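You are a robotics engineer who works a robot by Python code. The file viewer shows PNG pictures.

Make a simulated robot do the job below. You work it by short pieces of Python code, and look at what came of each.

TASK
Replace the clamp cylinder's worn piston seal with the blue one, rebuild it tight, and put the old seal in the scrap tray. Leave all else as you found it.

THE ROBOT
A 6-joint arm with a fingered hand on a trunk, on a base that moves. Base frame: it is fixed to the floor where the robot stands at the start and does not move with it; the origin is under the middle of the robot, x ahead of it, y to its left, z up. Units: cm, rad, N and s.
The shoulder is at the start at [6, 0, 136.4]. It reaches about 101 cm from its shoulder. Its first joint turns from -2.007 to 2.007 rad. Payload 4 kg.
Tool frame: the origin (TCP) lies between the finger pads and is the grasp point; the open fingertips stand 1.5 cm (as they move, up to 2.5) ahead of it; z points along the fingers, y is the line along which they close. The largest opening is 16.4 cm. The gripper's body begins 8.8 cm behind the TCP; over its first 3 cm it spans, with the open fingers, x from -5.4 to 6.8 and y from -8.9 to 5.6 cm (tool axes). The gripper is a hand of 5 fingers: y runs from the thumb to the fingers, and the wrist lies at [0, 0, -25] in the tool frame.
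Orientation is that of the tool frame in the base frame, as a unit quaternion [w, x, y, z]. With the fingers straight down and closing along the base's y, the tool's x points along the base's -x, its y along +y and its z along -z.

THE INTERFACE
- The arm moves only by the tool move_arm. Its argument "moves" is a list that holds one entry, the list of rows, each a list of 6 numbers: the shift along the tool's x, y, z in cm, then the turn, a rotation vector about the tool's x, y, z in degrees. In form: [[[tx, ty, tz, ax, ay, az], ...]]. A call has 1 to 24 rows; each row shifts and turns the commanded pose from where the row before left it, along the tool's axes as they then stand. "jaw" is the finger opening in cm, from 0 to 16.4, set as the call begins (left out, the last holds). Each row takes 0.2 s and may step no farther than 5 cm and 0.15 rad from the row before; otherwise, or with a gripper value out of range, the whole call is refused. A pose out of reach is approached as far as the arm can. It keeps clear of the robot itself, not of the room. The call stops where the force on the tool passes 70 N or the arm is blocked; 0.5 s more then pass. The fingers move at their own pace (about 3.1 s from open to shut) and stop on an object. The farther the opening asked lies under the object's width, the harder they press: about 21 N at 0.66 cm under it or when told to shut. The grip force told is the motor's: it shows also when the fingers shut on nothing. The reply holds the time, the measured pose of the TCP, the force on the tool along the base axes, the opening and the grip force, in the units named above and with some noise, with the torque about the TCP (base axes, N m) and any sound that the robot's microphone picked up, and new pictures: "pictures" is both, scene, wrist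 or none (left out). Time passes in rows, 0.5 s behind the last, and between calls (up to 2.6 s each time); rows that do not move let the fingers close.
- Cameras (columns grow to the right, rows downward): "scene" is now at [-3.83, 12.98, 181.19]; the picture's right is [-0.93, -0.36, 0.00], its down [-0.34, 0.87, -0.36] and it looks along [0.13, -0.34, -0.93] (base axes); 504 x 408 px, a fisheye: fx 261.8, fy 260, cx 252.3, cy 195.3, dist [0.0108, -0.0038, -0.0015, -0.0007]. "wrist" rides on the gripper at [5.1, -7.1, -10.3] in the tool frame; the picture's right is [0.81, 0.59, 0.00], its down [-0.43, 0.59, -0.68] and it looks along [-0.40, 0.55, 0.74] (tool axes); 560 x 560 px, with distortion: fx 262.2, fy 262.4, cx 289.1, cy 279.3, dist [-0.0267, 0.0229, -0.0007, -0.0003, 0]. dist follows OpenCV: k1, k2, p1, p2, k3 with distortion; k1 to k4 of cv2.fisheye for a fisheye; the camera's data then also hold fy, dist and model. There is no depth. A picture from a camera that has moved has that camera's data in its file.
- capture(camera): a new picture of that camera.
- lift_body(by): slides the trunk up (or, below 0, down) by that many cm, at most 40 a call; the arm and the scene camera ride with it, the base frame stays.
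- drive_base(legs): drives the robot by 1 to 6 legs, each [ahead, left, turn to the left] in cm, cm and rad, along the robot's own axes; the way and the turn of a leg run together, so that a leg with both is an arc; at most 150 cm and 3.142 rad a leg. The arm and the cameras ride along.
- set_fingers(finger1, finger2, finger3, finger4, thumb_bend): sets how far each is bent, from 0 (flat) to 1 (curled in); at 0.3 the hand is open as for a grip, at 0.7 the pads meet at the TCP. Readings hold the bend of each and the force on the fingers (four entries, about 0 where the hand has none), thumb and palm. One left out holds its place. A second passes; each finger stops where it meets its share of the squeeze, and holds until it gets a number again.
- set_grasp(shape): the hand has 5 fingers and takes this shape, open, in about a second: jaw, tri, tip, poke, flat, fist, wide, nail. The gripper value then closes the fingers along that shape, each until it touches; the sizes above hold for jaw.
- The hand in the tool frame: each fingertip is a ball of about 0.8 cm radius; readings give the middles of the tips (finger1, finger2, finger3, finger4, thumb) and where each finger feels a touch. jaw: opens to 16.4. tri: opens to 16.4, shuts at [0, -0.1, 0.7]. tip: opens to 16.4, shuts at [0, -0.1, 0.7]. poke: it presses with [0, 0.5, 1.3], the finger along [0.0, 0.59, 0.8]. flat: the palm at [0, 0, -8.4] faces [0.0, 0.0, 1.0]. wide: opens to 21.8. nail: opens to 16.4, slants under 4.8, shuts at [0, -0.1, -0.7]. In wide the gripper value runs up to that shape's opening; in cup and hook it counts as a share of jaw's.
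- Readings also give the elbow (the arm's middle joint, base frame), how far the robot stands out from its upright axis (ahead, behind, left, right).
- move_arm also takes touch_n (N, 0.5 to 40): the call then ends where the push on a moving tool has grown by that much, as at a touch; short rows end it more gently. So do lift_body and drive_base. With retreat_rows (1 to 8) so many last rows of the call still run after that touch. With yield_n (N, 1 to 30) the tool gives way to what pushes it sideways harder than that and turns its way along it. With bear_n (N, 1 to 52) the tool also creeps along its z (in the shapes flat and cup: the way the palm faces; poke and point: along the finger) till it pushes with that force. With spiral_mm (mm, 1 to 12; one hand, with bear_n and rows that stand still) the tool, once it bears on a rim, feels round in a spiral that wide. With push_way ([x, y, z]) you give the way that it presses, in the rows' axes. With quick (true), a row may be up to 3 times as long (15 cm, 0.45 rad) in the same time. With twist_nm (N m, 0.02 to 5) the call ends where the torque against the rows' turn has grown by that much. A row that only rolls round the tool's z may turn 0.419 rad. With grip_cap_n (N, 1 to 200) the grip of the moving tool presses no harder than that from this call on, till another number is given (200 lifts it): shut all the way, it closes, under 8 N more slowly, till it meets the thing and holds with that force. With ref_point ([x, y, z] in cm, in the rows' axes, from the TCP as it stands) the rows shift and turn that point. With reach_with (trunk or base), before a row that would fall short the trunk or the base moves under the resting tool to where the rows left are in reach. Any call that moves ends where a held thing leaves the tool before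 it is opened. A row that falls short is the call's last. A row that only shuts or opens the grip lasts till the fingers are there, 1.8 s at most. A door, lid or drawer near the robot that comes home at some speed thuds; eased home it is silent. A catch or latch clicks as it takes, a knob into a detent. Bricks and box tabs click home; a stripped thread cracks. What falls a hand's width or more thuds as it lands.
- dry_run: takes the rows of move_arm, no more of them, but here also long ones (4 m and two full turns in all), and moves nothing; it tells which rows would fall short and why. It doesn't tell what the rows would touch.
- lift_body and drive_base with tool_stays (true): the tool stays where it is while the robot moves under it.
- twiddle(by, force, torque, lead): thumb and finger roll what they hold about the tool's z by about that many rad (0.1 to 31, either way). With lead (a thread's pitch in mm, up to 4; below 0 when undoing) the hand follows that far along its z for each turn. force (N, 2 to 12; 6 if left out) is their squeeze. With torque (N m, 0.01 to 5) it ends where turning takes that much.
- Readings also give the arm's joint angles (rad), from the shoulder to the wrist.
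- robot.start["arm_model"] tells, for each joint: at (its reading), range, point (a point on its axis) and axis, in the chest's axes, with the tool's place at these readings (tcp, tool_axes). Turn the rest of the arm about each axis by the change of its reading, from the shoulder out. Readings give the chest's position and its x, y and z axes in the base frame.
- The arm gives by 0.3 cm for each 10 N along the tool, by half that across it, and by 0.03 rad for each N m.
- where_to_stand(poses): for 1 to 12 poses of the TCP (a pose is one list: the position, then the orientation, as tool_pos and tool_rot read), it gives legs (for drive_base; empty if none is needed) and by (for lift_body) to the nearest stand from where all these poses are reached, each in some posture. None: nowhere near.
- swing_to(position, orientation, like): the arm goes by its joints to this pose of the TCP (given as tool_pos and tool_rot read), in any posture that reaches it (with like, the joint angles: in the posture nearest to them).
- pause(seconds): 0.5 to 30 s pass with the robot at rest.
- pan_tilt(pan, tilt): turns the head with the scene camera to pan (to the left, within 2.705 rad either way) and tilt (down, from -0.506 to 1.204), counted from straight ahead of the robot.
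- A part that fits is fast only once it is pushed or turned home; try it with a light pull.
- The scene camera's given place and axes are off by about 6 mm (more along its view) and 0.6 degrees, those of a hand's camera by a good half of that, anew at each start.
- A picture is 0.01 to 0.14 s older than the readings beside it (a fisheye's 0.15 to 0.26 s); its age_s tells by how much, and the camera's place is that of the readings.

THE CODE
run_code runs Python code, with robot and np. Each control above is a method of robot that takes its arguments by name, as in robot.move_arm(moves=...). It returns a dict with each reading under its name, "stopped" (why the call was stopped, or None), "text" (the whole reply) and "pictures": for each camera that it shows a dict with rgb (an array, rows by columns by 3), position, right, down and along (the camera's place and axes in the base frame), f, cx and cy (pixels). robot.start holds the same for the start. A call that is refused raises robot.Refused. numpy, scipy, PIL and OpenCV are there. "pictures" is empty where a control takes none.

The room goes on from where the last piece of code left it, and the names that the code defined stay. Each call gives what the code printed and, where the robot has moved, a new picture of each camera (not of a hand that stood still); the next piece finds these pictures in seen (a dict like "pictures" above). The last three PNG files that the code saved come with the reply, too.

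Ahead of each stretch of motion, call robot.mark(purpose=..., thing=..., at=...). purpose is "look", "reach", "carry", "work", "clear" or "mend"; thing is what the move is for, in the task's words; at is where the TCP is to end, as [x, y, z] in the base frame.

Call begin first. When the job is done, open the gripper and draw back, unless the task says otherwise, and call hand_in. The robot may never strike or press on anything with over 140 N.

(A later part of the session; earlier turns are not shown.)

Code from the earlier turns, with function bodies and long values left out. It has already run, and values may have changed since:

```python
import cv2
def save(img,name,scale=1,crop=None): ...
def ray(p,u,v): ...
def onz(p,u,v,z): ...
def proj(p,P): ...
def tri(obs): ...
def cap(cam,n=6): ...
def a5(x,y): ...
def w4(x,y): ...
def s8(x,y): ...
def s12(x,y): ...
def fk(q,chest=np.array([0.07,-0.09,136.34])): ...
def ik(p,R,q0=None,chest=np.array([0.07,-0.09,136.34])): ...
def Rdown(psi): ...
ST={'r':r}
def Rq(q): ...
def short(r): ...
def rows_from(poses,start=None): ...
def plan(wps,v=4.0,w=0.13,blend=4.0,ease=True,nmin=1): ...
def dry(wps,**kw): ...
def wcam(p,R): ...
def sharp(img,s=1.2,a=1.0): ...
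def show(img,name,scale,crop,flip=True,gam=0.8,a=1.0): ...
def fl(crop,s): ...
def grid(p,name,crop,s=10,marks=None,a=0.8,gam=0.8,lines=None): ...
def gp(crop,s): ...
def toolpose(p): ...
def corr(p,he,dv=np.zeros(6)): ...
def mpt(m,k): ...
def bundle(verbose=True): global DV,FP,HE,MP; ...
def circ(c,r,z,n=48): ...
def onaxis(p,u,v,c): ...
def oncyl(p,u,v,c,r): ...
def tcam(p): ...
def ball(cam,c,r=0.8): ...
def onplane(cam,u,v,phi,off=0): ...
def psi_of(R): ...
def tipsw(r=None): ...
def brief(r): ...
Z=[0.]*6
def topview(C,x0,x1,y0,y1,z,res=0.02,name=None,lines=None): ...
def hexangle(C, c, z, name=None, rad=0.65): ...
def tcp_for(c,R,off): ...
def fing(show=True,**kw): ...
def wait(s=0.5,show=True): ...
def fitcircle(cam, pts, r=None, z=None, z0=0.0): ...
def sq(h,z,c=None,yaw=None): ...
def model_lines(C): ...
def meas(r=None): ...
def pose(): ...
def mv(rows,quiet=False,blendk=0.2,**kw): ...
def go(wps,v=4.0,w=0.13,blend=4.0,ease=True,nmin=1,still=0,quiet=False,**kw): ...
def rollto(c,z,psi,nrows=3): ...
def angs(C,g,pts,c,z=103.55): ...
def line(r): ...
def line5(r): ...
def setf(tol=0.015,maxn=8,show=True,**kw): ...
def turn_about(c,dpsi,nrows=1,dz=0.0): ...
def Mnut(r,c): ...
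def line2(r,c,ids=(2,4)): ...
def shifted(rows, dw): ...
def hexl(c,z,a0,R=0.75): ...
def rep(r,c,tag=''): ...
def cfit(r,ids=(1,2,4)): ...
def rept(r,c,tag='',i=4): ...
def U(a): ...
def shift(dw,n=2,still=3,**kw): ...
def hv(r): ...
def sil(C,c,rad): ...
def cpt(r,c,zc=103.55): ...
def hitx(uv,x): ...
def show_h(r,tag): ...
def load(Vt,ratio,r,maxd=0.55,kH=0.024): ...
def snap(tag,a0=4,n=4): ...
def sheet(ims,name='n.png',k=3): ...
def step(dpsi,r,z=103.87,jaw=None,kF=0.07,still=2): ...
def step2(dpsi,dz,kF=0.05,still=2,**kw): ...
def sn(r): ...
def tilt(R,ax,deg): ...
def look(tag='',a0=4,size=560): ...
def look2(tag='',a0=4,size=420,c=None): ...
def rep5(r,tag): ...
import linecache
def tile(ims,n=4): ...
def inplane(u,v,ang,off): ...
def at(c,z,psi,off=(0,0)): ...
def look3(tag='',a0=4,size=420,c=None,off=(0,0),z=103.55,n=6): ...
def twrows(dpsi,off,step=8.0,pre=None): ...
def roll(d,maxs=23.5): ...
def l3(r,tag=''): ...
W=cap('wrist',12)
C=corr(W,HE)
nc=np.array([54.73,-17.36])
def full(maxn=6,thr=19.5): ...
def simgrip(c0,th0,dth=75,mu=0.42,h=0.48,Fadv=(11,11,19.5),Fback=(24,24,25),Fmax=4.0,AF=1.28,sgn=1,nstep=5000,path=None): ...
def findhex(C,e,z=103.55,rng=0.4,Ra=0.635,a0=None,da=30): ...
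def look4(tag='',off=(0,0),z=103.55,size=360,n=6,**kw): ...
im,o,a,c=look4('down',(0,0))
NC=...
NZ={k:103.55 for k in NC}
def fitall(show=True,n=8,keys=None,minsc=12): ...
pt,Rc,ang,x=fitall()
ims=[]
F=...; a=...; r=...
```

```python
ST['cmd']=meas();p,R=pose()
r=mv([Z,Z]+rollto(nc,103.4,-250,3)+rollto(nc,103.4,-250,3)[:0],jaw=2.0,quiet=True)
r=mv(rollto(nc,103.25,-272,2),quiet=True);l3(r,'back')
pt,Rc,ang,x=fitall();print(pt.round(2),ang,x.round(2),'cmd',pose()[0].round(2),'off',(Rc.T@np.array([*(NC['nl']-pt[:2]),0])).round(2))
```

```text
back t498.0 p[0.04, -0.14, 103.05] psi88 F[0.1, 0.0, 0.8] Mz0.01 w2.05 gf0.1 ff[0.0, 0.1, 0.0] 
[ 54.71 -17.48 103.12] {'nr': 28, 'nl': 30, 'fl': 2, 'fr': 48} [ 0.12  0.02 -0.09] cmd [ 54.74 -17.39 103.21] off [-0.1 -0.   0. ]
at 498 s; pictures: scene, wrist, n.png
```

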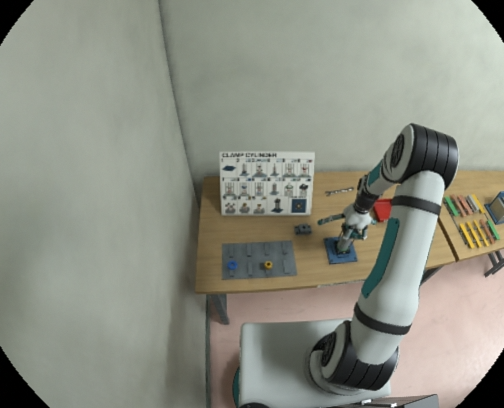

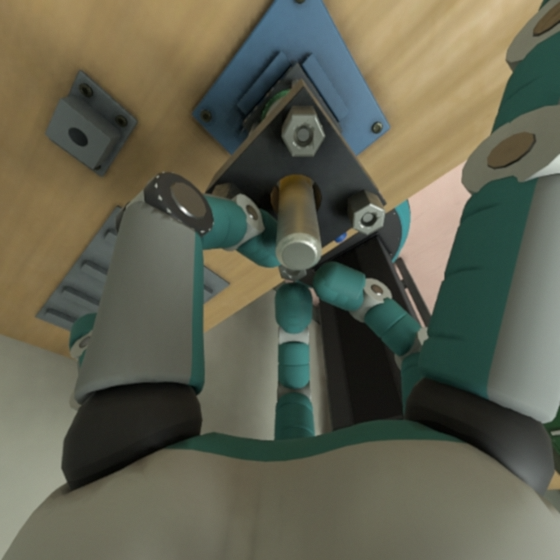

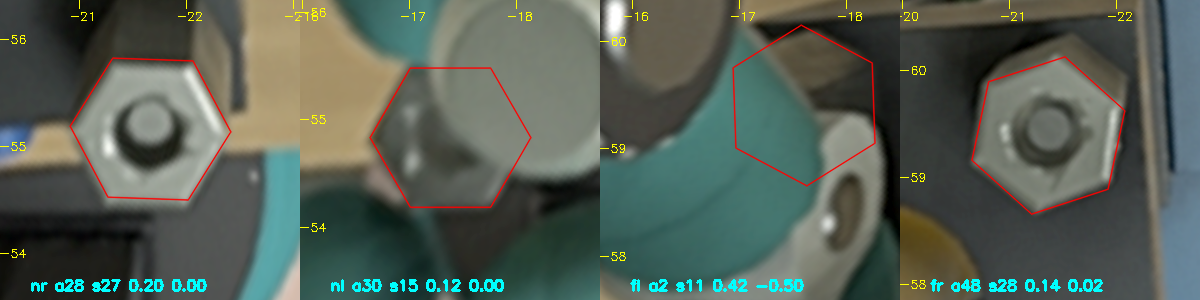

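```python
r=mv([[-0.06,0,-0.03,0,0,0]]+[Z]*10,jaw=0.0,quiet=True);r=full(thr=15);rad,zz,F=rep5(r,'grip')
ims=[]
for i,a in enumerate((36,16,18)):
    if r['stopped'] or r['grip_width']<0.55 or np.hypot(*F[:2])>6: break
    r=mv(roll(a,9.1 if i==0 else 6.1),quiet=True);rad,zz,F=rep5(r,'tw');ims.append(look3('tw',a0=30))
sheet(ims,k=4)
```

```text
grip t504.0 p[-0.02, -0.02, 103.24] psi88.4 F[0.8, -0.3, 2.4] M[0.0, -0.02, 0.02] Mn 0.02 ff[3.0, 3.2, 5.9] r[1.12, 1.32, 1.19] a[-146.0, 142.0, -5.0] z[104.04, 103.92, 104.0] tool[[0.63, 0.89, -0.8], [-0.8, 1.04, -0.68], [0.04, -1.21, -0.76]] 
    gf 5.1 w 0.92 touch r,z [None, (0.78, 103.49), (0.77, 103.5), None, (0.66, 103.46)]
tw t505.3 p[0.13, -0.02, 103.32] psi123.9 F[0.8, -0.2, 2.8] M[0.0, -0.04, -0.05] Mn -0.05 ff[5.5, 5.6, 10.4] r[1.27, 1.24, 1.35] a[-113.0, 173.0, 28.0] z[104.1, 104.03, 104.04] tool[[0.6, 1.16, -0.78], [-0.9, 1.03, -0.72], [0.06, -1.25, -0.71]] 
    gf 12.0 w 0.87 touch r,z [None, (0.72, 103.48), (0.72, 103.46), None, (0.75, 103.33)]
tw t506.4 p[0.07, 0.02, 103.38] psi139.9 F[0.8, -0.2, 5.0] M[0.02, 0.03, -0.07] Mn -0.07 ff[11.3, 10.9, 17.9] r[1.37, 1.27, 1.31] a[-101.0, -177.0, 46.0] z[104.25, 104.08, 104.09] tool[[0.62, 1.26, -0.87], [-0.96, 0.94, -0.7], [0.06, -1.25, -0.71]] 
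    gf 20.8 w 0.79 touch r,z [None, (0.81, 103.57), (0.7, 103.41), None, (0.65, 103.32)]
tw t507.6 p[0.02, 0.06, 103.39] psi157.6 F[-3.7, 1.2, 7.1] M[-0.02, 0.02, -0.18] Mn -0.178 ff[13.9, 15.5, 21.0] r[1.33, 1.2, 1.19] a[-82.0, -168.0, 68.0] z[104.13, 104.14, 104.04] tool[[0.67, 1.22, -0.74], [-0.98, 0.74, -0.75], [-0.01, -1.13, -0.65]] 
    gf 20.7 w 0.72 touch r,z [None, (0.82, 103.38), (0.75, 103.33), None, (0.63, 103.47)]
at 508 s; pictures: scene, wrist, n.png
```

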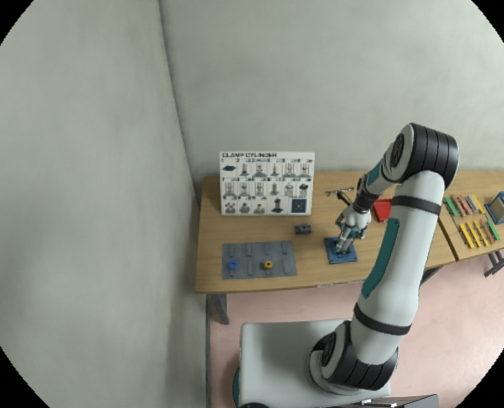

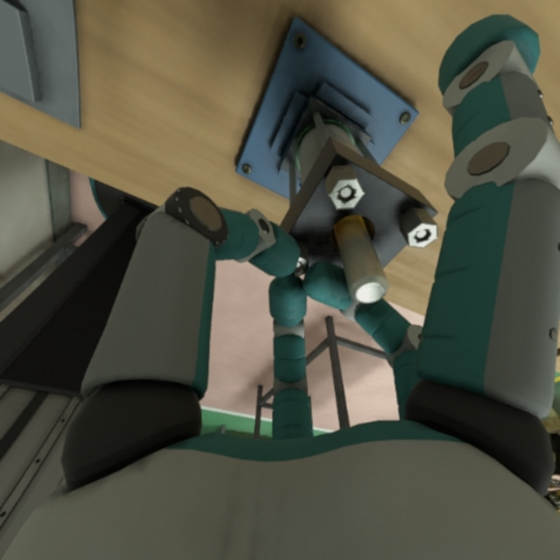

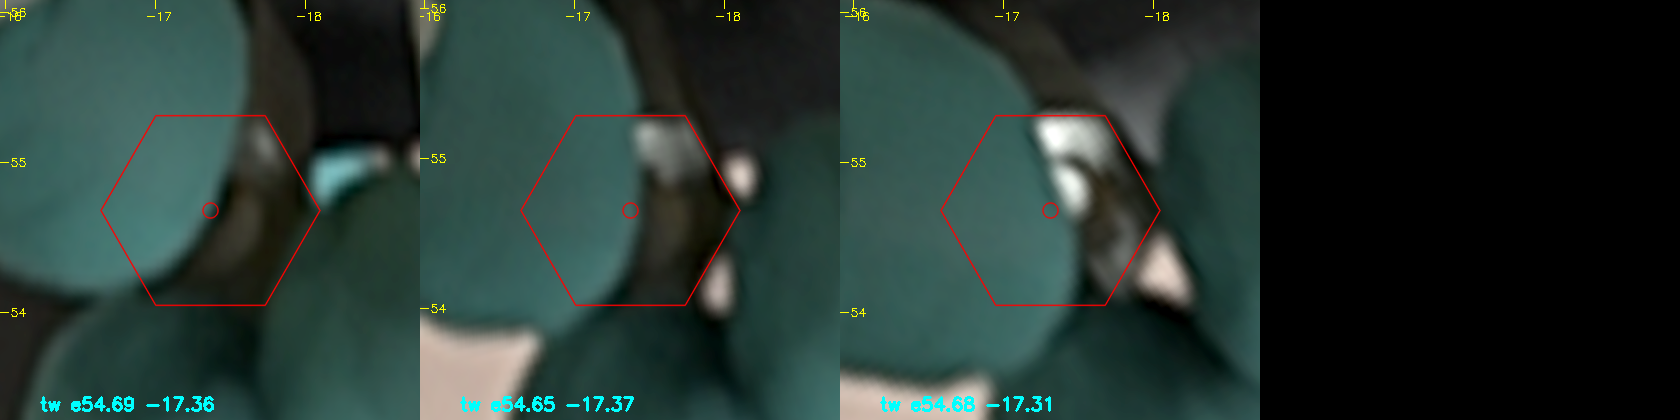

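```python
def psi_u(R=None):
    a=psi_of(pose()[1] if R is None else R);return a-360 if a>60 else a
def path_psi(wps,v=1.5,w=8.2,blend=0.8):
    # wps: (x,y,z,psi); dense poses so that long rolls keep their sense
    P=[np.array([*pose()[0],psi_u()])]+[np.array(q,float) for q in wps];out=[]
    for a,b in zip(P[:-1],P[1:]):
        n=int(np.ceil(max(abs(b[3]-a[3])/80,1)))
        out+=[((a+(b-a)*i/n)[:3],Rdown((a+(b-a)*i/n)[3])) for i in range(1,n+1)]
    return out
def hop(k,psi,z=103.3,jaw=2.1,zh=107.7,thing=None,midpsi=None):
    global nc
    p,R=pose();p0=psi_u();nc=NC[k].copy();pm=midpsi if midpsi is not None else p0
    robot.mark(purpose='reach',thing=thing or {'nr':'near-right','nl':'near-left','fl':'far-left','fr':'far-right'}[k]+' nut',at=[float(nc[0]),float(nc[1]),z])
    c=(p[:2]+nc)/2;d=psi-pm
    if abs(d)>95:
        r=go(path_psi([(*p[:2],zh,pm),(*c,zh+0.2,pm+np.sign(d)*16)]),v=1.6,w=0.145,blend=0.8,quiet=True,jaw=jaw,ease=False)
        r=mv(roll(d-np.sign(d)*40),quiet=True)
        r=go(path_psi([(*nc,zh,psi-np.sign(d)*4),(*nc,z,psi)]),v=1.5,w=0.145,blend=0.8,quiet=True,still=1)
    else:
        r=go(path_psi([(*p[:2],zh,pm),(*c,zh+0.2,pm+d/2),(*nc,zh,psi),(*nc,z,psi)]),v=1.6,w=0.145,blend=0.8,quiet=True,still=1,jaw=jaw)
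    l3(r,'at '+k);return r
def letgo(dpsi,jaw=2.1,dz=0.15):
    ST['cmd']=meas();r=mv([Z,Z,[0,0,-dz,0,0,0],[0,0,0,0,0,-dpsi]],jaw=jaw,quiet=True);l3(r,'open');return r
def centre(k,z=103.1,show=True,off=(0,0)):
    pt,Rc,ang,x=fitall(show=show);d=np.array([*(NC[k]-pt[:2]),z-pt[2]]);dt=Rc.T@d-np.array([off[0],off[1],0])
    print('   centre',k,'TCP',pt.round(2),ang,'corr',dt.round(2));return np.clip(dt,-0.35,0.35),ang
r=letgo(-12)
r=hop('fr',-238,midpsi=-220)
dt,ang=centre('fr')
```

```text
open t510.1 p[0.07, -0.01, 103.38] psi146 F[0.3, 0.4, 1.5] Mz-0.01 w2.07 gf0.1 ff[0.0, 0.0, 0.0] 
at fr t512.4 p[0.04, -0.18, 103.13] psi122 F[0.5, 0.1, 1.9] Mz0.0 w2.09 gf0.1 ff[0.0, 1.7, 0.0] 
   centre fr TCP [ 59.07 -21.46 102.81] {'nr': 46, 'nl': 34, 'fl': 8, 'fr': 54} corr [ 0.04 -0.2  -0.29]
at 512 s; pictures: scene, wrist, n.png
```

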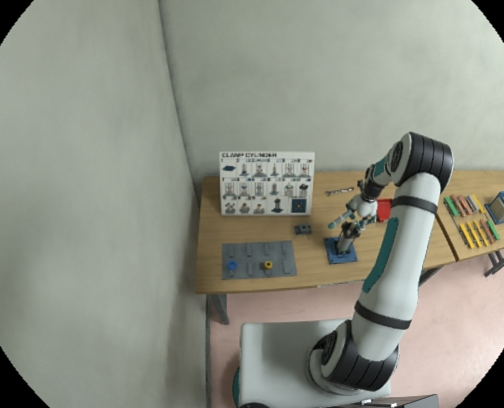

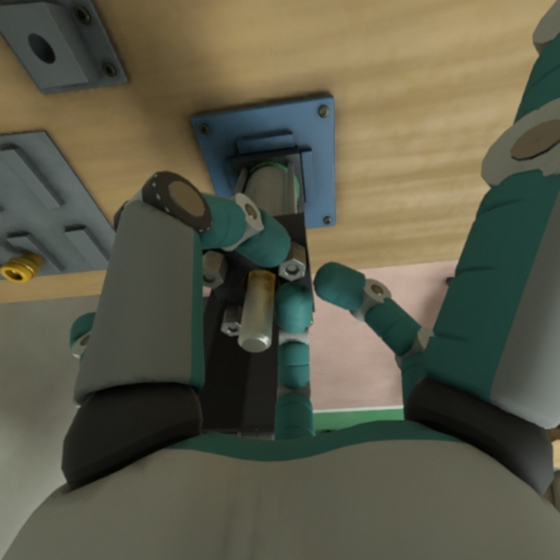

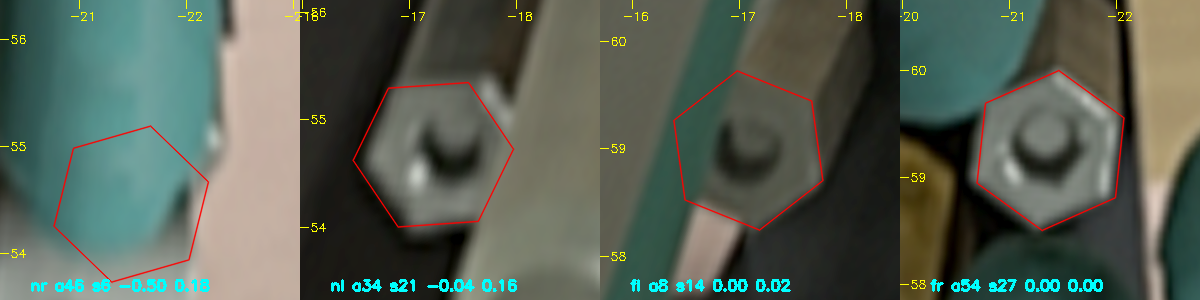

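```python
def hard(k,pre,steps,a0,sgn=1):
    robot.mark(purpose='work',thing={'nr':'near-right','nl':'near-left','fl':'far-left','fr':'far-right'}[k]+(' nut (undo)' if sgn>0 else ' nut (tighten)'),at=[float(nc[0]),float(nc[1]),103.2])
    r=mv([list(pre)+[0,0,0]]+[Z]*10,jaw=0.0,quiet=True)
    if r['grasp_force']<15: r=mv([[0,0,0.1,0,0,0],Z,Z],quiet=True)
    rad,zz,F=rep5(r,'grip');ims=[]
    for i,a in enumerate(steps):
        if r['stopped'] or r['grip_width']<0.52 or np.hypot(*F[:2])>6: break
        r=mv(roll(sgn*a,11.1 if i==0 else 4.1),quiet=True);rad,zz,F=rep5(r,'tw');ims.append(look3('tw',a0=a0))
    if ims: sheet(ims,k=4)
    return r
r=hard('fr',(-0.07,-0.03,0.0),(44,12,9,9),52)
```

```text
grip t515.9 p[0.01, 0.04, 103.06] psi122.2 F[-0.4, -0.5, 2.7] M[0.01, 0.06, 0.0] Mn 0.0 ff[2.5, 5.2, 3.8] r[1.17, 1.28, 1.31] a[-114.0, 172.0, 33.0] z[103.86, 103.77, 103.81] tool[[0.68, 1.0, -0.8], [-0.8, 1.01, -0.71], [0.01, -1.28, -0.75]] 
    gf 4.6 w 0.98 touch r,z [None, (0.72, 103.45), (0.7, 103.49), None, (0.73, 103.37)]
tw t517.2 p[0.0, 0.1, 103.08] psi166.2 F[-1.7, 0.8, 5.6] M[-0.02, -0.03, -0.01] Mn -0.008 ff[4.2, 4.9, 7.6] r[1.21, 1.15, 1.38] a[-75.0, -150.0, 77.0] z[103.82, 103.89, 103.83] tool[[0.6, 1.16, -0.74], [-0.8, 0.9, -0.81], [0.01, -1.28, -0.75]] 
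    gf 9.4 w 1.01 touch r,z [None, (0.85, 103.31), (0.76, 103.29), None, (0.74, 103.42)]
tw t518.3 p[0.0, 0.12, 103.11] psi178.3 F[-1.3, 0.2, 4.2] M[0.01, -0.01, -0.1] Mn -0.098 ff[9.6, 10.2, 16.3] r[1.23, 1.12, 1.27] a[-64.0, -138.0, 89.0] z[103.94, 103.92, 104.01] tool[[0.57, 1.21, -0.83], [-0.8, 0.9, -0.81], [-0.01, -1.15, -0.9]] 
    gf 18.3 w 1.0 touch r,z [None, (0.84, 103.18), (0.69, 103.31), None, (0.75, 103.34)]
tw t519.2 p[0.06, 0.09, 103.19] psi-173.2 F[-0.9, 0.6, 6.7] M[-0.01, 0.01, -0.11] Mn -0.109 ff[11.5, 14.2, 21.4] r[1.27, 1.22, 1.28] a[-49.0, -128.0, 98.0] z[103.85, 103.87, 103.96] tool[[0.64, 1.13, -0.66], [-0.93, 0.94, -0.69], [-0.09, -1.2, -0.77]] 
    gf 21.0 w 0.97 touch r,z [None, (0.77, 103.38), (0.81, 103.29), None, (0.74, 103.41)]
tw t520.1 p[0.14, -0.03, 103.25] psi-163.9 F[0.3, 1.0, 7.0] M[0.03, 0.02, -0.12] Mn -0.119 ff[11.4, 13.5, 20.0] r[1.32, 1.22, 1.13] a[-37.0, -105.0, 104.0] z[104.08, 104.04, 104.02] tool[[0.67, 0.98, -0.83], [-0.75, 0.98, -0.79], [-0.09, -1.2, -0.77]] 
    gf 21.1 w 0.95 touch r,z [None, (0.79, 103.47), (0.67, 103.48), None, (0.64, 103.43)]
at 520 s; pictures: scene, wrist, n.png
```

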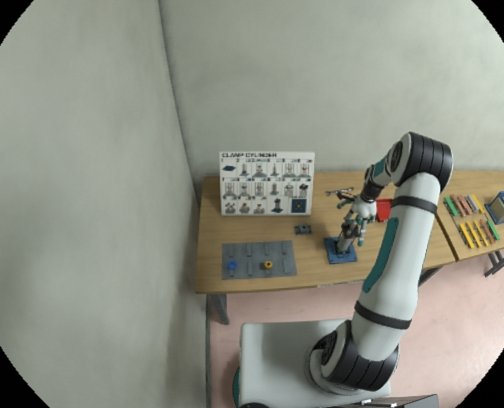

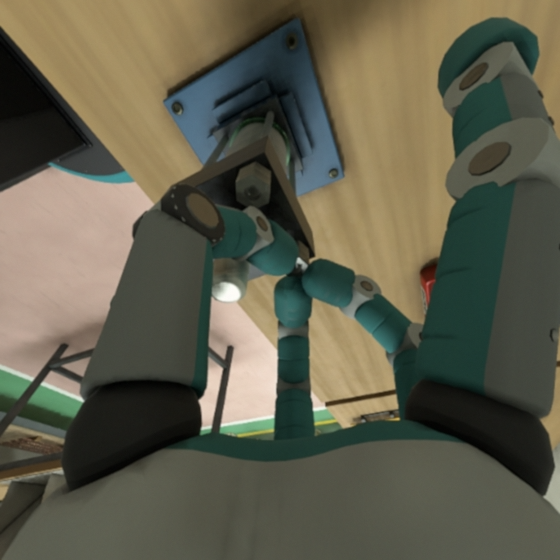

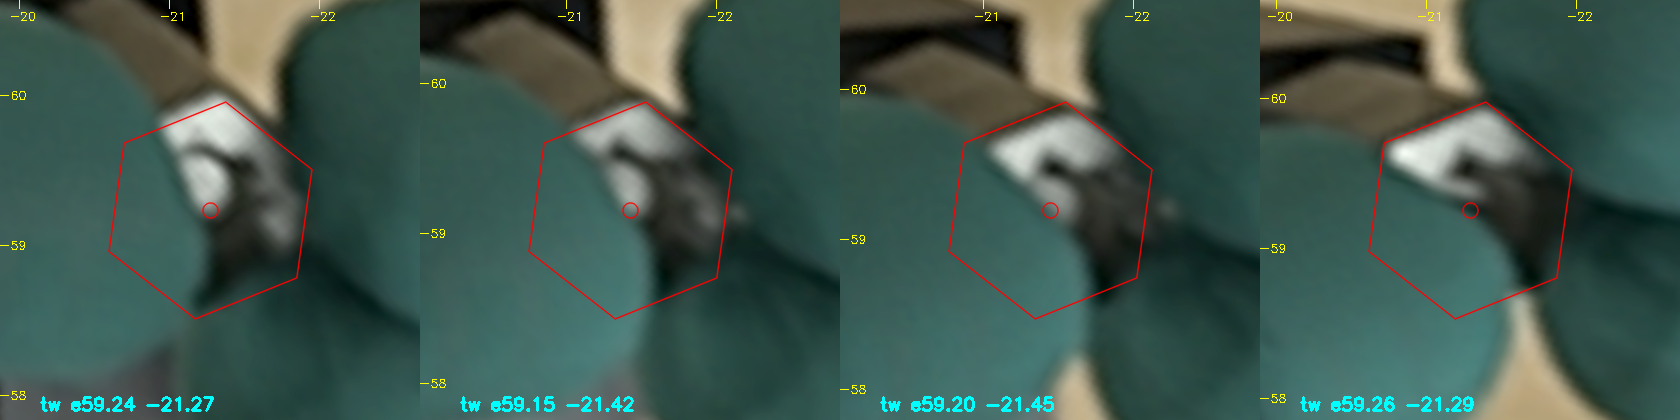

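```python
def regrip(k,psi,z=103.3,jaw=2.0):
    ST['cmd']=meas();p0=psi_u();n=int(np.ceil(abs(psi-p0)/22))
    p,R=pose();zz=max(p[2]+0.1,103.4)
    r=mv([Z,Z]+rollto(NC[k],zz,p0+(psi-p0)*0.7,2),jaw=jaw,quiet=True)
    r=mv(rollto(NC[k],z,psi,2),quiet=True);l3(r,'back');return r
def hard(k,pre,steps,a0,sgn=1,back=7):
    robot.mark(purpose='work',thing={'nr':'near-right','nl':'near-left','fl':'far-left','fr':'far-right'}[k]+(' nut (undo)' if sgn>0 else ' nut (tighten)'),at=[float(nc[0]),float(nc[1]),103.2])
    r=mv([list(pre)+[0,0,0]]+[Z]*4+roll(-sgn*back,2.5)+[Z]*5,jaw=0.0,quiet=True);l3(r,'shut')
    r=full(3,18)
    rad,zz,F=rep5(r,'grip');ims=[]
    for i,a in enumerate(steps):
        if r['stopped'] or r['grip_width']<0.52 or np.hypot(*F[:2])>6 or r['grasp_force']<15: break
        r=mv(roll(sgn*a,11.1 if i==0 else 4.1),quiet=True);rad,zz,F=rep5(r,'tw');ims.append(look3('tw',a0=a0))
    if ims: sheet(ims,k=4)
    return r
r=regrip('fr',-234,z=103.27)
im,o,a,c=look4('b',(0,0));print(o,a,c)
r=hard('fr',(np.clip(o[0],-.15,.15),np.clip(o[1],-.15,.15),0.0),(46,12,9,9),52)
```

```text
back t523.6 p[-0.15, 0.05, 103.06] psi126 F[0.6, -0.4, 0.8] Mz0.02 w2.07 gf0.1 ff[0.0, 1.2, 0.0] 
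[ 0.04747827 -0.06438799] 56 [ 59.28270067 -21.33797099]
shut t527.2 p[-0.05, 0.01, 103.08] psi120 F[0.2, 0.1, 5.1] Mz0.03 w0.86 gf21.2 ff[12.9, 12.1, 19.8] 
grip t527.2 p[-0.05, 0.01, 103.08] psi119.6 F[0.2, 0.1, 5.1] M[-0.01, -0.02, 0.03] Mn 0.03 ff[12.9, 12.1, 19.8] r[1.37, 1.34, 1.18] a[-114.0, 175.0, 32.0] z[103.92, 103.82, 103.91] tool[[0.85, 1.07, -0.83], [-0.72, 1.07, -0.74], [-0.01, -1.22, -0.83]] 
    gf 21.2 w 0.86 touch r,z [None, (0.79, 103.15), (0.79, 103.15), None, (0.72, 103.2)]
tw t528.6 p[-0.04, 0.04, 103.25] psi165.2 F[0.6, 0.6, 3.7] M[-0.02, -0.03, -0.04] Mn -0.04 ff[13.9, 10.9, 19.5] r[1.24, 1.31, 1.26] a[-92.0, -163.0, 78.0] z[103.94, 103.98, 104.07] tool[[0.33, 1.24, -0.68], [-1.06, 0.73, -0.73], [-0.01, -1.22, -0.83]] 
    gf 20.6 w 0.82 touch r,z [None, (0.7, 103.26), (0.76, 103.17), None, (0.79, 103.35)]
tw t529.6 p[-0.07, 0.02, 103.26] psi177.0 F[-0.8, 0.2, 5.6] M[0.02, -0.03, -0.2] Mn -0.2 ff[17.4, 11.1, 22.2] r[1.24, 1.26, 1.25] a[-81.0, -152.0, 91.0] z[103.95, 104.06, 104.08] tool[[0.33, 1.24, -0.68], [-1.0, 0.68, -0.8], [-0.01, -1.22, -0.83]] 
    gf 21.0 w 0.81 touch r,z [None, (0.89, 103.2), (0.66, 103.38), None, (0.74, 103.39)]
tw t530.6 p[-0.12, 0.01, 103.21] psi-174.3 F[-2.7, 0.1, 5.5] M[-0.03, -0.02, -0.11] Mn -0.11 ff[19.6, 10.6, 20.7] r[1.41, 1.07, 1.25] a[-72.0, -134.0, 102.0] z[103.9, 104.07, 104.03] tool[[0.42, 1.4, -0.68], [-0.7, 0.72, -0.86], [-0.01, -1.22, -0.83]] 
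    gf 21.0 w 0.81 touch r,z [None, (0.87, 103.24), (0.56, 103.44), None, (0.73, 103.28)]
tw t531.7 p[-0.12, -0.09, 103.29] psi-165.6 F[-2.4, -3.6, 5.3] M[-0.04, 0.09, -0.36] Mn -0.358 ff[20.1, 0.0, 33.3] r[1.37, 0.47, 1.08] a[-54.0, -124.0, 114.0] z[104.14, 104.62, 104.0] tool[[0.64, 1.22, -0.85], [-0.22, 0.26, -1.33], [-0.04, -1.12, -0.71]] 
    gf 21.3 w 0.69 touch r,z [None, (0.81, 103.45), None, None, (1.26, 103.8)]
at 532 s; pictures: scene, wrist, n.png
```

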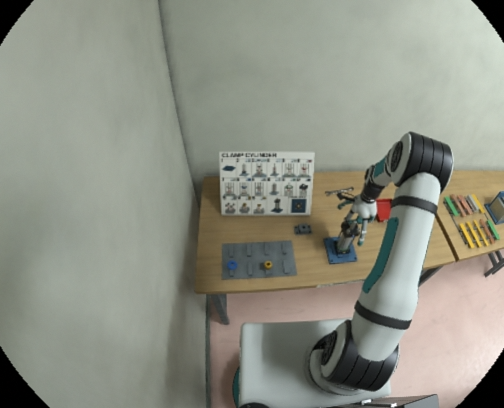

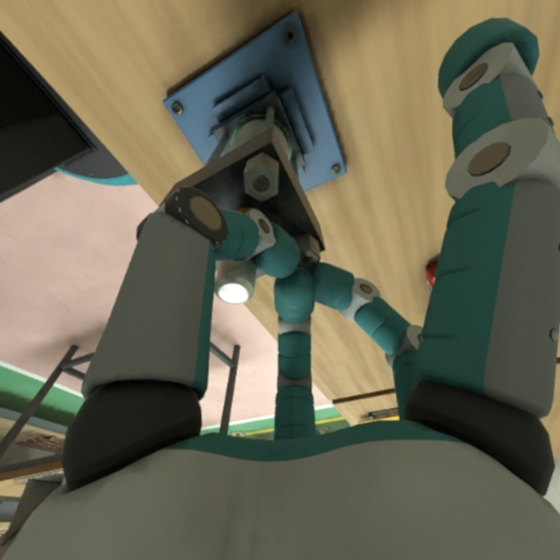

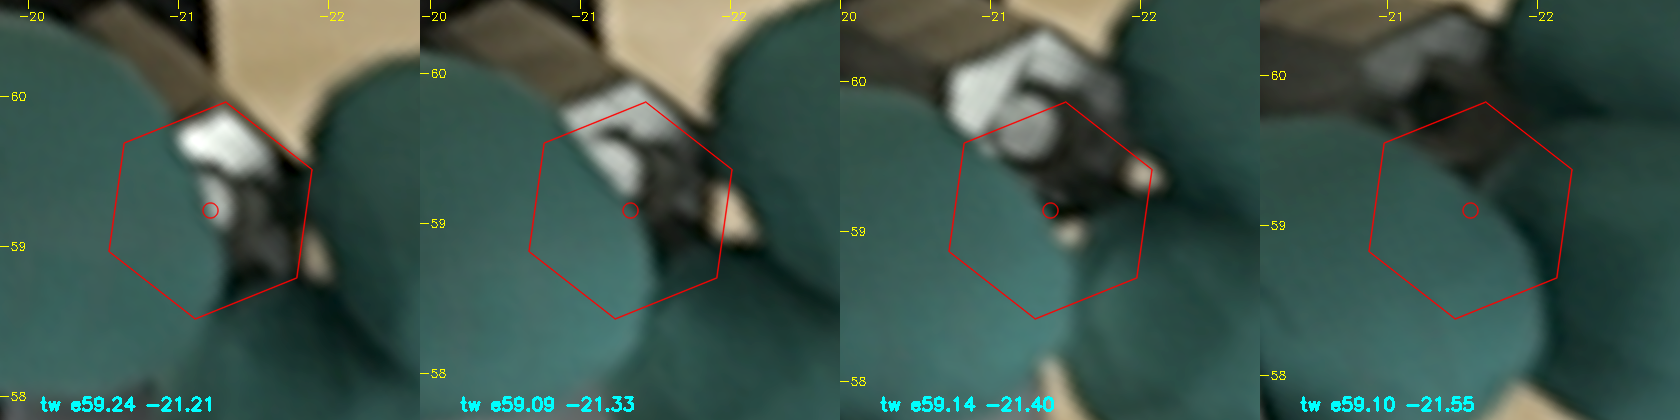

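```python
robot.mark(purpose='clear',thing='far-right nut',at=[float(nc[0]),float(nc[1]),103.6])
ST['cmd']=meas();p,R=pose()
r=mv([list(R.T@np.array([-0.1,0,0.0]))+[0,0,5],[0,0,0,0,0,5],Z,[0,0,-0.2,0,0,5]],jaw=2.2,quiet=True);l3(r,'open')
r=go([at(nc,103.8,-200)],v=0.5,w=0.145,quiet=True);l3(r,'mid')
pt,Rc,ang,x=fitall();print(pt.round(2),ang,x.round(2))
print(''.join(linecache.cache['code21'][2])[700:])
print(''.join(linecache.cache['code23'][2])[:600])
for k in ('W4','W5','W6','W7','W8'): print(k,round(psi_of(toolpose(globals()[k])[1])),toolpose(globals()[k])[0].round(2))
```

```text
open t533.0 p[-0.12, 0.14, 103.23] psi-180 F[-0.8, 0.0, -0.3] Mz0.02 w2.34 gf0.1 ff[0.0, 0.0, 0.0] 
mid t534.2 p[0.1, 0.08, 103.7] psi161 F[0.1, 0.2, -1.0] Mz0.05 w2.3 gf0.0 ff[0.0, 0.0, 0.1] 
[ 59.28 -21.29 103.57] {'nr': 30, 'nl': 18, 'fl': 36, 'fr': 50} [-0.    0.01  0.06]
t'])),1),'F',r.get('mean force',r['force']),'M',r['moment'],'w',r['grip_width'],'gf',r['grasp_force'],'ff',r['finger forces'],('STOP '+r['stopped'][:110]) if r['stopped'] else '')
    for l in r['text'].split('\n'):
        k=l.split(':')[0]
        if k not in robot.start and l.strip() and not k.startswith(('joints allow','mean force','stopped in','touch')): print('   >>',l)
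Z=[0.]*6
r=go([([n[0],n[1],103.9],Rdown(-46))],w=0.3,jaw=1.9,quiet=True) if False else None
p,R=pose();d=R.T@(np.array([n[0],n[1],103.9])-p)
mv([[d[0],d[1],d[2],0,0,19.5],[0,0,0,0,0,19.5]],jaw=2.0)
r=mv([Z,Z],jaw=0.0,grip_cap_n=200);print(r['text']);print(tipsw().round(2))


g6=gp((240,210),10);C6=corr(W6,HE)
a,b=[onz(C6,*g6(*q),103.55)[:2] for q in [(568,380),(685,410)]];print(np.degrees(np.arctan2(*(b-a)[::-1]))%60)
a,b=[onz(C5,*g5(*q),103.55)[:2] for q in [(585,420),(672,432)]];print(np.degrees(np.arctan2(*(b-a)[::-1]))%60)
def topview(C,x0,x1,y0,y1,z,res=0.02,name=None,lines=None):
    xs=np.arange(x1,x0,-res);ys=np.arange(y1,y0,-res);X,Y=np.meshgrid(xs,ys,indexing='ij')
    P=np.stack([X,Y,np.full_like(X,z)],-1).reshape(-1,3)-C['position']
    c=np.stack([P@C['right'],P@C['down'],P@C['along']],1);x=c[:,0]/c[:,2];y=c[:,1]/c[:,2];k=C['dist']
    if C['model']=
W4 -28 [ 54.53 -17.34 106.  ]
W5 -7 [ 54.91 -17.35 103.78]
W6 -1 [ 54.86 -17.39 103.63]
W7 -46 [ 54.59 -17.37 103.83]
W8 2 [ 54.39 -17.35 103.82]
at 534 s; pictures: scene, wrist, n.png
```

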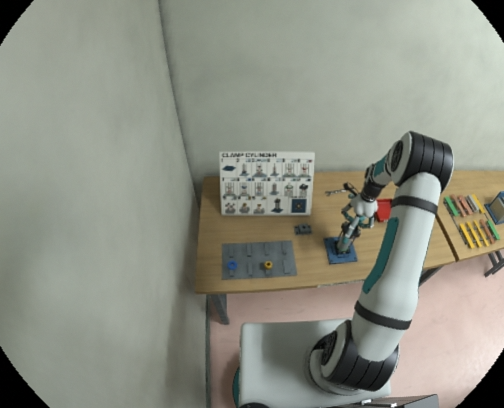

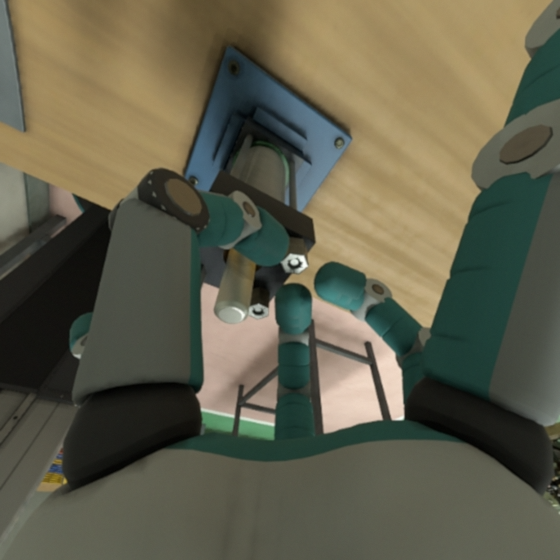

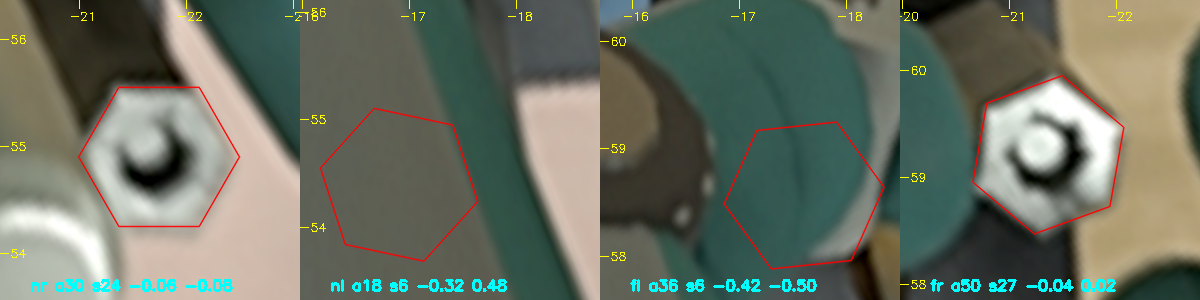

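```python
r=mv(rollto(NC['fr'],103.3,-234,2),quiet=True,jaw=2.0);l3(r,'back')
im,o,a,c=look4('b',(0,0));print(o,a,c)
r=hard('fr',(np.clip(o[0],-.15,.15),np.clip(o[1],-.15,.15),0.0),(50,),50)
for i in range(4):
    if r['stopped'] or r['grip_width']<0.5 and r['shape']=='nail': break
    r=robot.set_fingers(finger1=0.70);ST['r']=r;rad,zz,F=rep5(r,'f1');print(r['bend'],r['fingertips'][0],r['finger forces'])
    if r['finger forces'][0]>3 or min(r['finger forces'][1],r['finger forces'][4])<4: break
W=cap('wrist',8);C=corr(W,HE)
grid(C,'w.png',(200,140,420,360),s=4,gam=0.6,a=1.0,lines=model_lines(C))
```

```text
Traceback (most recent call last):
  File "code185", line 1, in <module>
    r=mv(rollto(NC['fr'],103.3,-234,2),quiet=True,jaw=2.0);l3(r,'back')
  File "code41", line 7, in mv
    r=robot.move_arm(moves=[[list(map(float,x)) for x in rows]],**kw);ST['r']=r
Refused: row 1 steps farther than a row can; nothing moved
at 534 s; pictures: scene, wrist
```

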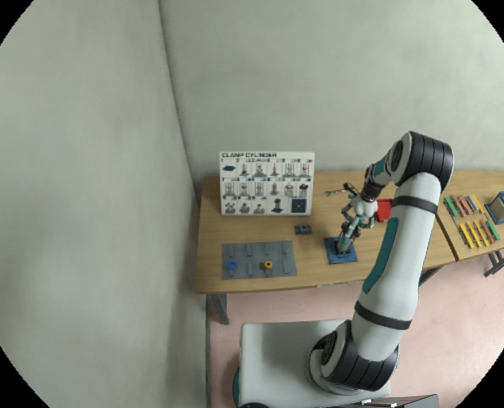

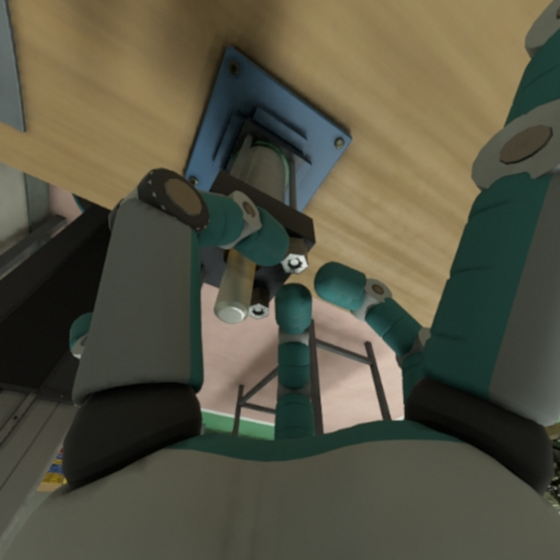

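```python
r=go([at(NC['fr'],103.3,-234)],v=0.5,w=0.145,ease=False,quiet=True,jaw=2.0);l3(r,'back')
im,o,a,c=look4('b',(0,0));print(o,a,c)
r=hard('fr',(np.clip(o[0],-.15,.15),np.clip(o[1],-.15,.15),0.0),(50,),50)
for i in range(4):
    if r['stopped'] or r['grip_width']<0.5 and r['shape']=='nail': break
    r=robot.set_fingers(finger1=0.70);ST['r']=r;rad,zz,F=rep5(r,'f1');print(r['bend'],r['fingertips'][0],r['finger forces'])
    if r['finger forces'][0]>3 or min(r['finger forces'][1],r['finger forces'][4])<4: break
W=cap('wrist',8);C=corr(W,HE)
grid(C,'w.png',(200,140,420,360),s=4,gam=0.6,a=1.0,lines=model_lines(C))
```

```text
back t535.7 p[0.06, 0.13, 103.16] psi126 F[0.3, 0.4, 0.0] Mz0.02 w2.12 gf0.1 ff[0.1, 0.1, 0.0] 
[0.03622081 0.05184599] 58 [ 59.28950487 -21.26829433]
shut t539.0 p[-0.03, -0.07, 103.27] psi120 F[-1.2, -0.3, 5.1] Mz0.07 w0.68 gf20.7 ff[13.7, 14.4, 20.3] 
grip t539.0 p[-0.03, -0.07, 103.27] psi119.6 F[-1.2, -0.3, 5.1] M[-0.01, -0.01, 0.07] Mn 0.069 ff[13.7, 14.4, 20.3] r[1.19, 1.22, 1.08] a[-108.0, 175.0, 29.0] z[103.99, 103.98, 104.02] tool[[0.76, 0.82, -0.72], [-0.74, 0.94, -0.71], [-0.03, -1.14, -0.75]] 
    gf 20.7 w 0.68 touch r,z [None, (0.72, 103.33), (0.75, 103.19), None, (0.72, 103.27)]
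tw t540.4 p[0.12, 0.0, 103.45] psi169.4 F[-0.5, -1.7, 6.9] M[-0.05, -0.04, -0.01] Mn -0.012 ff[16.1, 12.5, 20.6] r[1.35, 1.13, 1.17] a[-81.0, -160.0, 75.0] z[104.12, 104.05, 104.2] tool[[0.34, 1.29, -0.67], [-1.08, 0.6, -0.61], [-0.03, -1.14, -0.75]] 
    gf 20.7 w 0.56 touch r,z [None, (0.63, 103.39), (0.67, 103.33), None, (0.71, 103.47)]
f1 t541.5 p[0.09, 0.0, 103.46] psi169.2 F[-0.9, -1.4, 7.0] M[-0.03, -0.01, -0.07] Mn -0.071 ff[17.0, 13.7, 20.9] r[1.34, 1.14, 1.16] a[-82.0, -153.0, 77.0] z[104.14, 104.12, 104.21] tool[[0.34, 1.29, -0.67], [-0.98, 0.72, -0.66], [-0.03, -1.14, -0.75]] 
    gf 26.0 w 4.54 touch r,z [None, (0.63, 103.41), (0.74, 103.41), None, (0.8, 103.48)]
[0.44, 0.73, 0.73, 0.27, 0.62] [5.76, -1.79, 1.26] [0.0, 17.0, 13.7, 0.2, 20.9, 0.1]
f1 t542.5 p[0.03, 0.0, 103.44] psi169.2 F[-1.4, -1.2, 7.1] M[-0.01, 0.01, -0.13] Mn -0.13 ff[14.4, 13.4, 19.9] r[1.24, 1.19, 0.93] a[-82.0, -154.0, 78.0] z[104.0, 104.1, 104.27] tool[[0.37, 1.18, -0.55], [-0.98, 0.72, -0.66], [0.0, -0.92, -0.83]] 
    gf 24.1 w 2.85 touch r,z [None, (0.83, 103.35), (0.69, 103.34), None, (0.69, 103.49)]
[0.53, 0.73, 0.73, 0.27, 0.62] [3.65, -1.17, 1.44] [0.0, 14.4, 13.4, 0.1, 19.9, 0.1]
f1 t543.4 p[0.04, 0.01, 103.44] psi169.2 F[-2.5, -1.4, 7.7] M[0.05, 0.18, -0.1] Mn -0.1 ff[0.1, 6.1, 6.4, 5.9] r[1.67, 1.22, 1.18, 0.94] a[5.0, -80.0, -154.0, 77.0] z[102.43, 104.12, 104.1, 104.27] tool[[1.56, -0.45, 1.02], [0.4, 1.16, -0.68], [-0.98, 0.72, -0.66], [0.0, -0.92, -0.83]] 
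    gf 9.5 w 0.96 touch r,z [None, (0.74, 103.41), (0.76, 103.34), None, (0.81, 103.41)]
[0.64, 0.73, 0.73, 0.27, 0.62] [1.56, -0.45, 1.02] [0.1, 6.1, 6.4, 0.1, 5.9, 0.1]
f1 t544.3 p[0.19, -0.01, 103.27] psi169.4 F[1.9, 0.6, 5.6] M[0.07, -0.1, -0.06] Mn -0.059 ff[0.0, 0.1, 0.0, 0.0] r[1.49, 1.19, 0.95, 0.21] a[5.0, 11.0, -57.0, 27.0] z[102.49, 104.61, 104.47, 104.73] tool[[1.24, -0.39, 0.79], [0.93, -0.41, -1.34], [0.47, 0.72, -1.19], [-0.01, -0.1, -1.46]] 
    gf 0.0 w 1.13 touch r,z [None, None, None, None, None]
[0.67, 0.79, 0.78, 0.27, 0.64] [1.24, -0.39, 0.79] [0.0, 0.1, 0.0, 0.0, 0.0, 0.0]
at 544 s; pictures: scene, wrist, n.png, w.png
```

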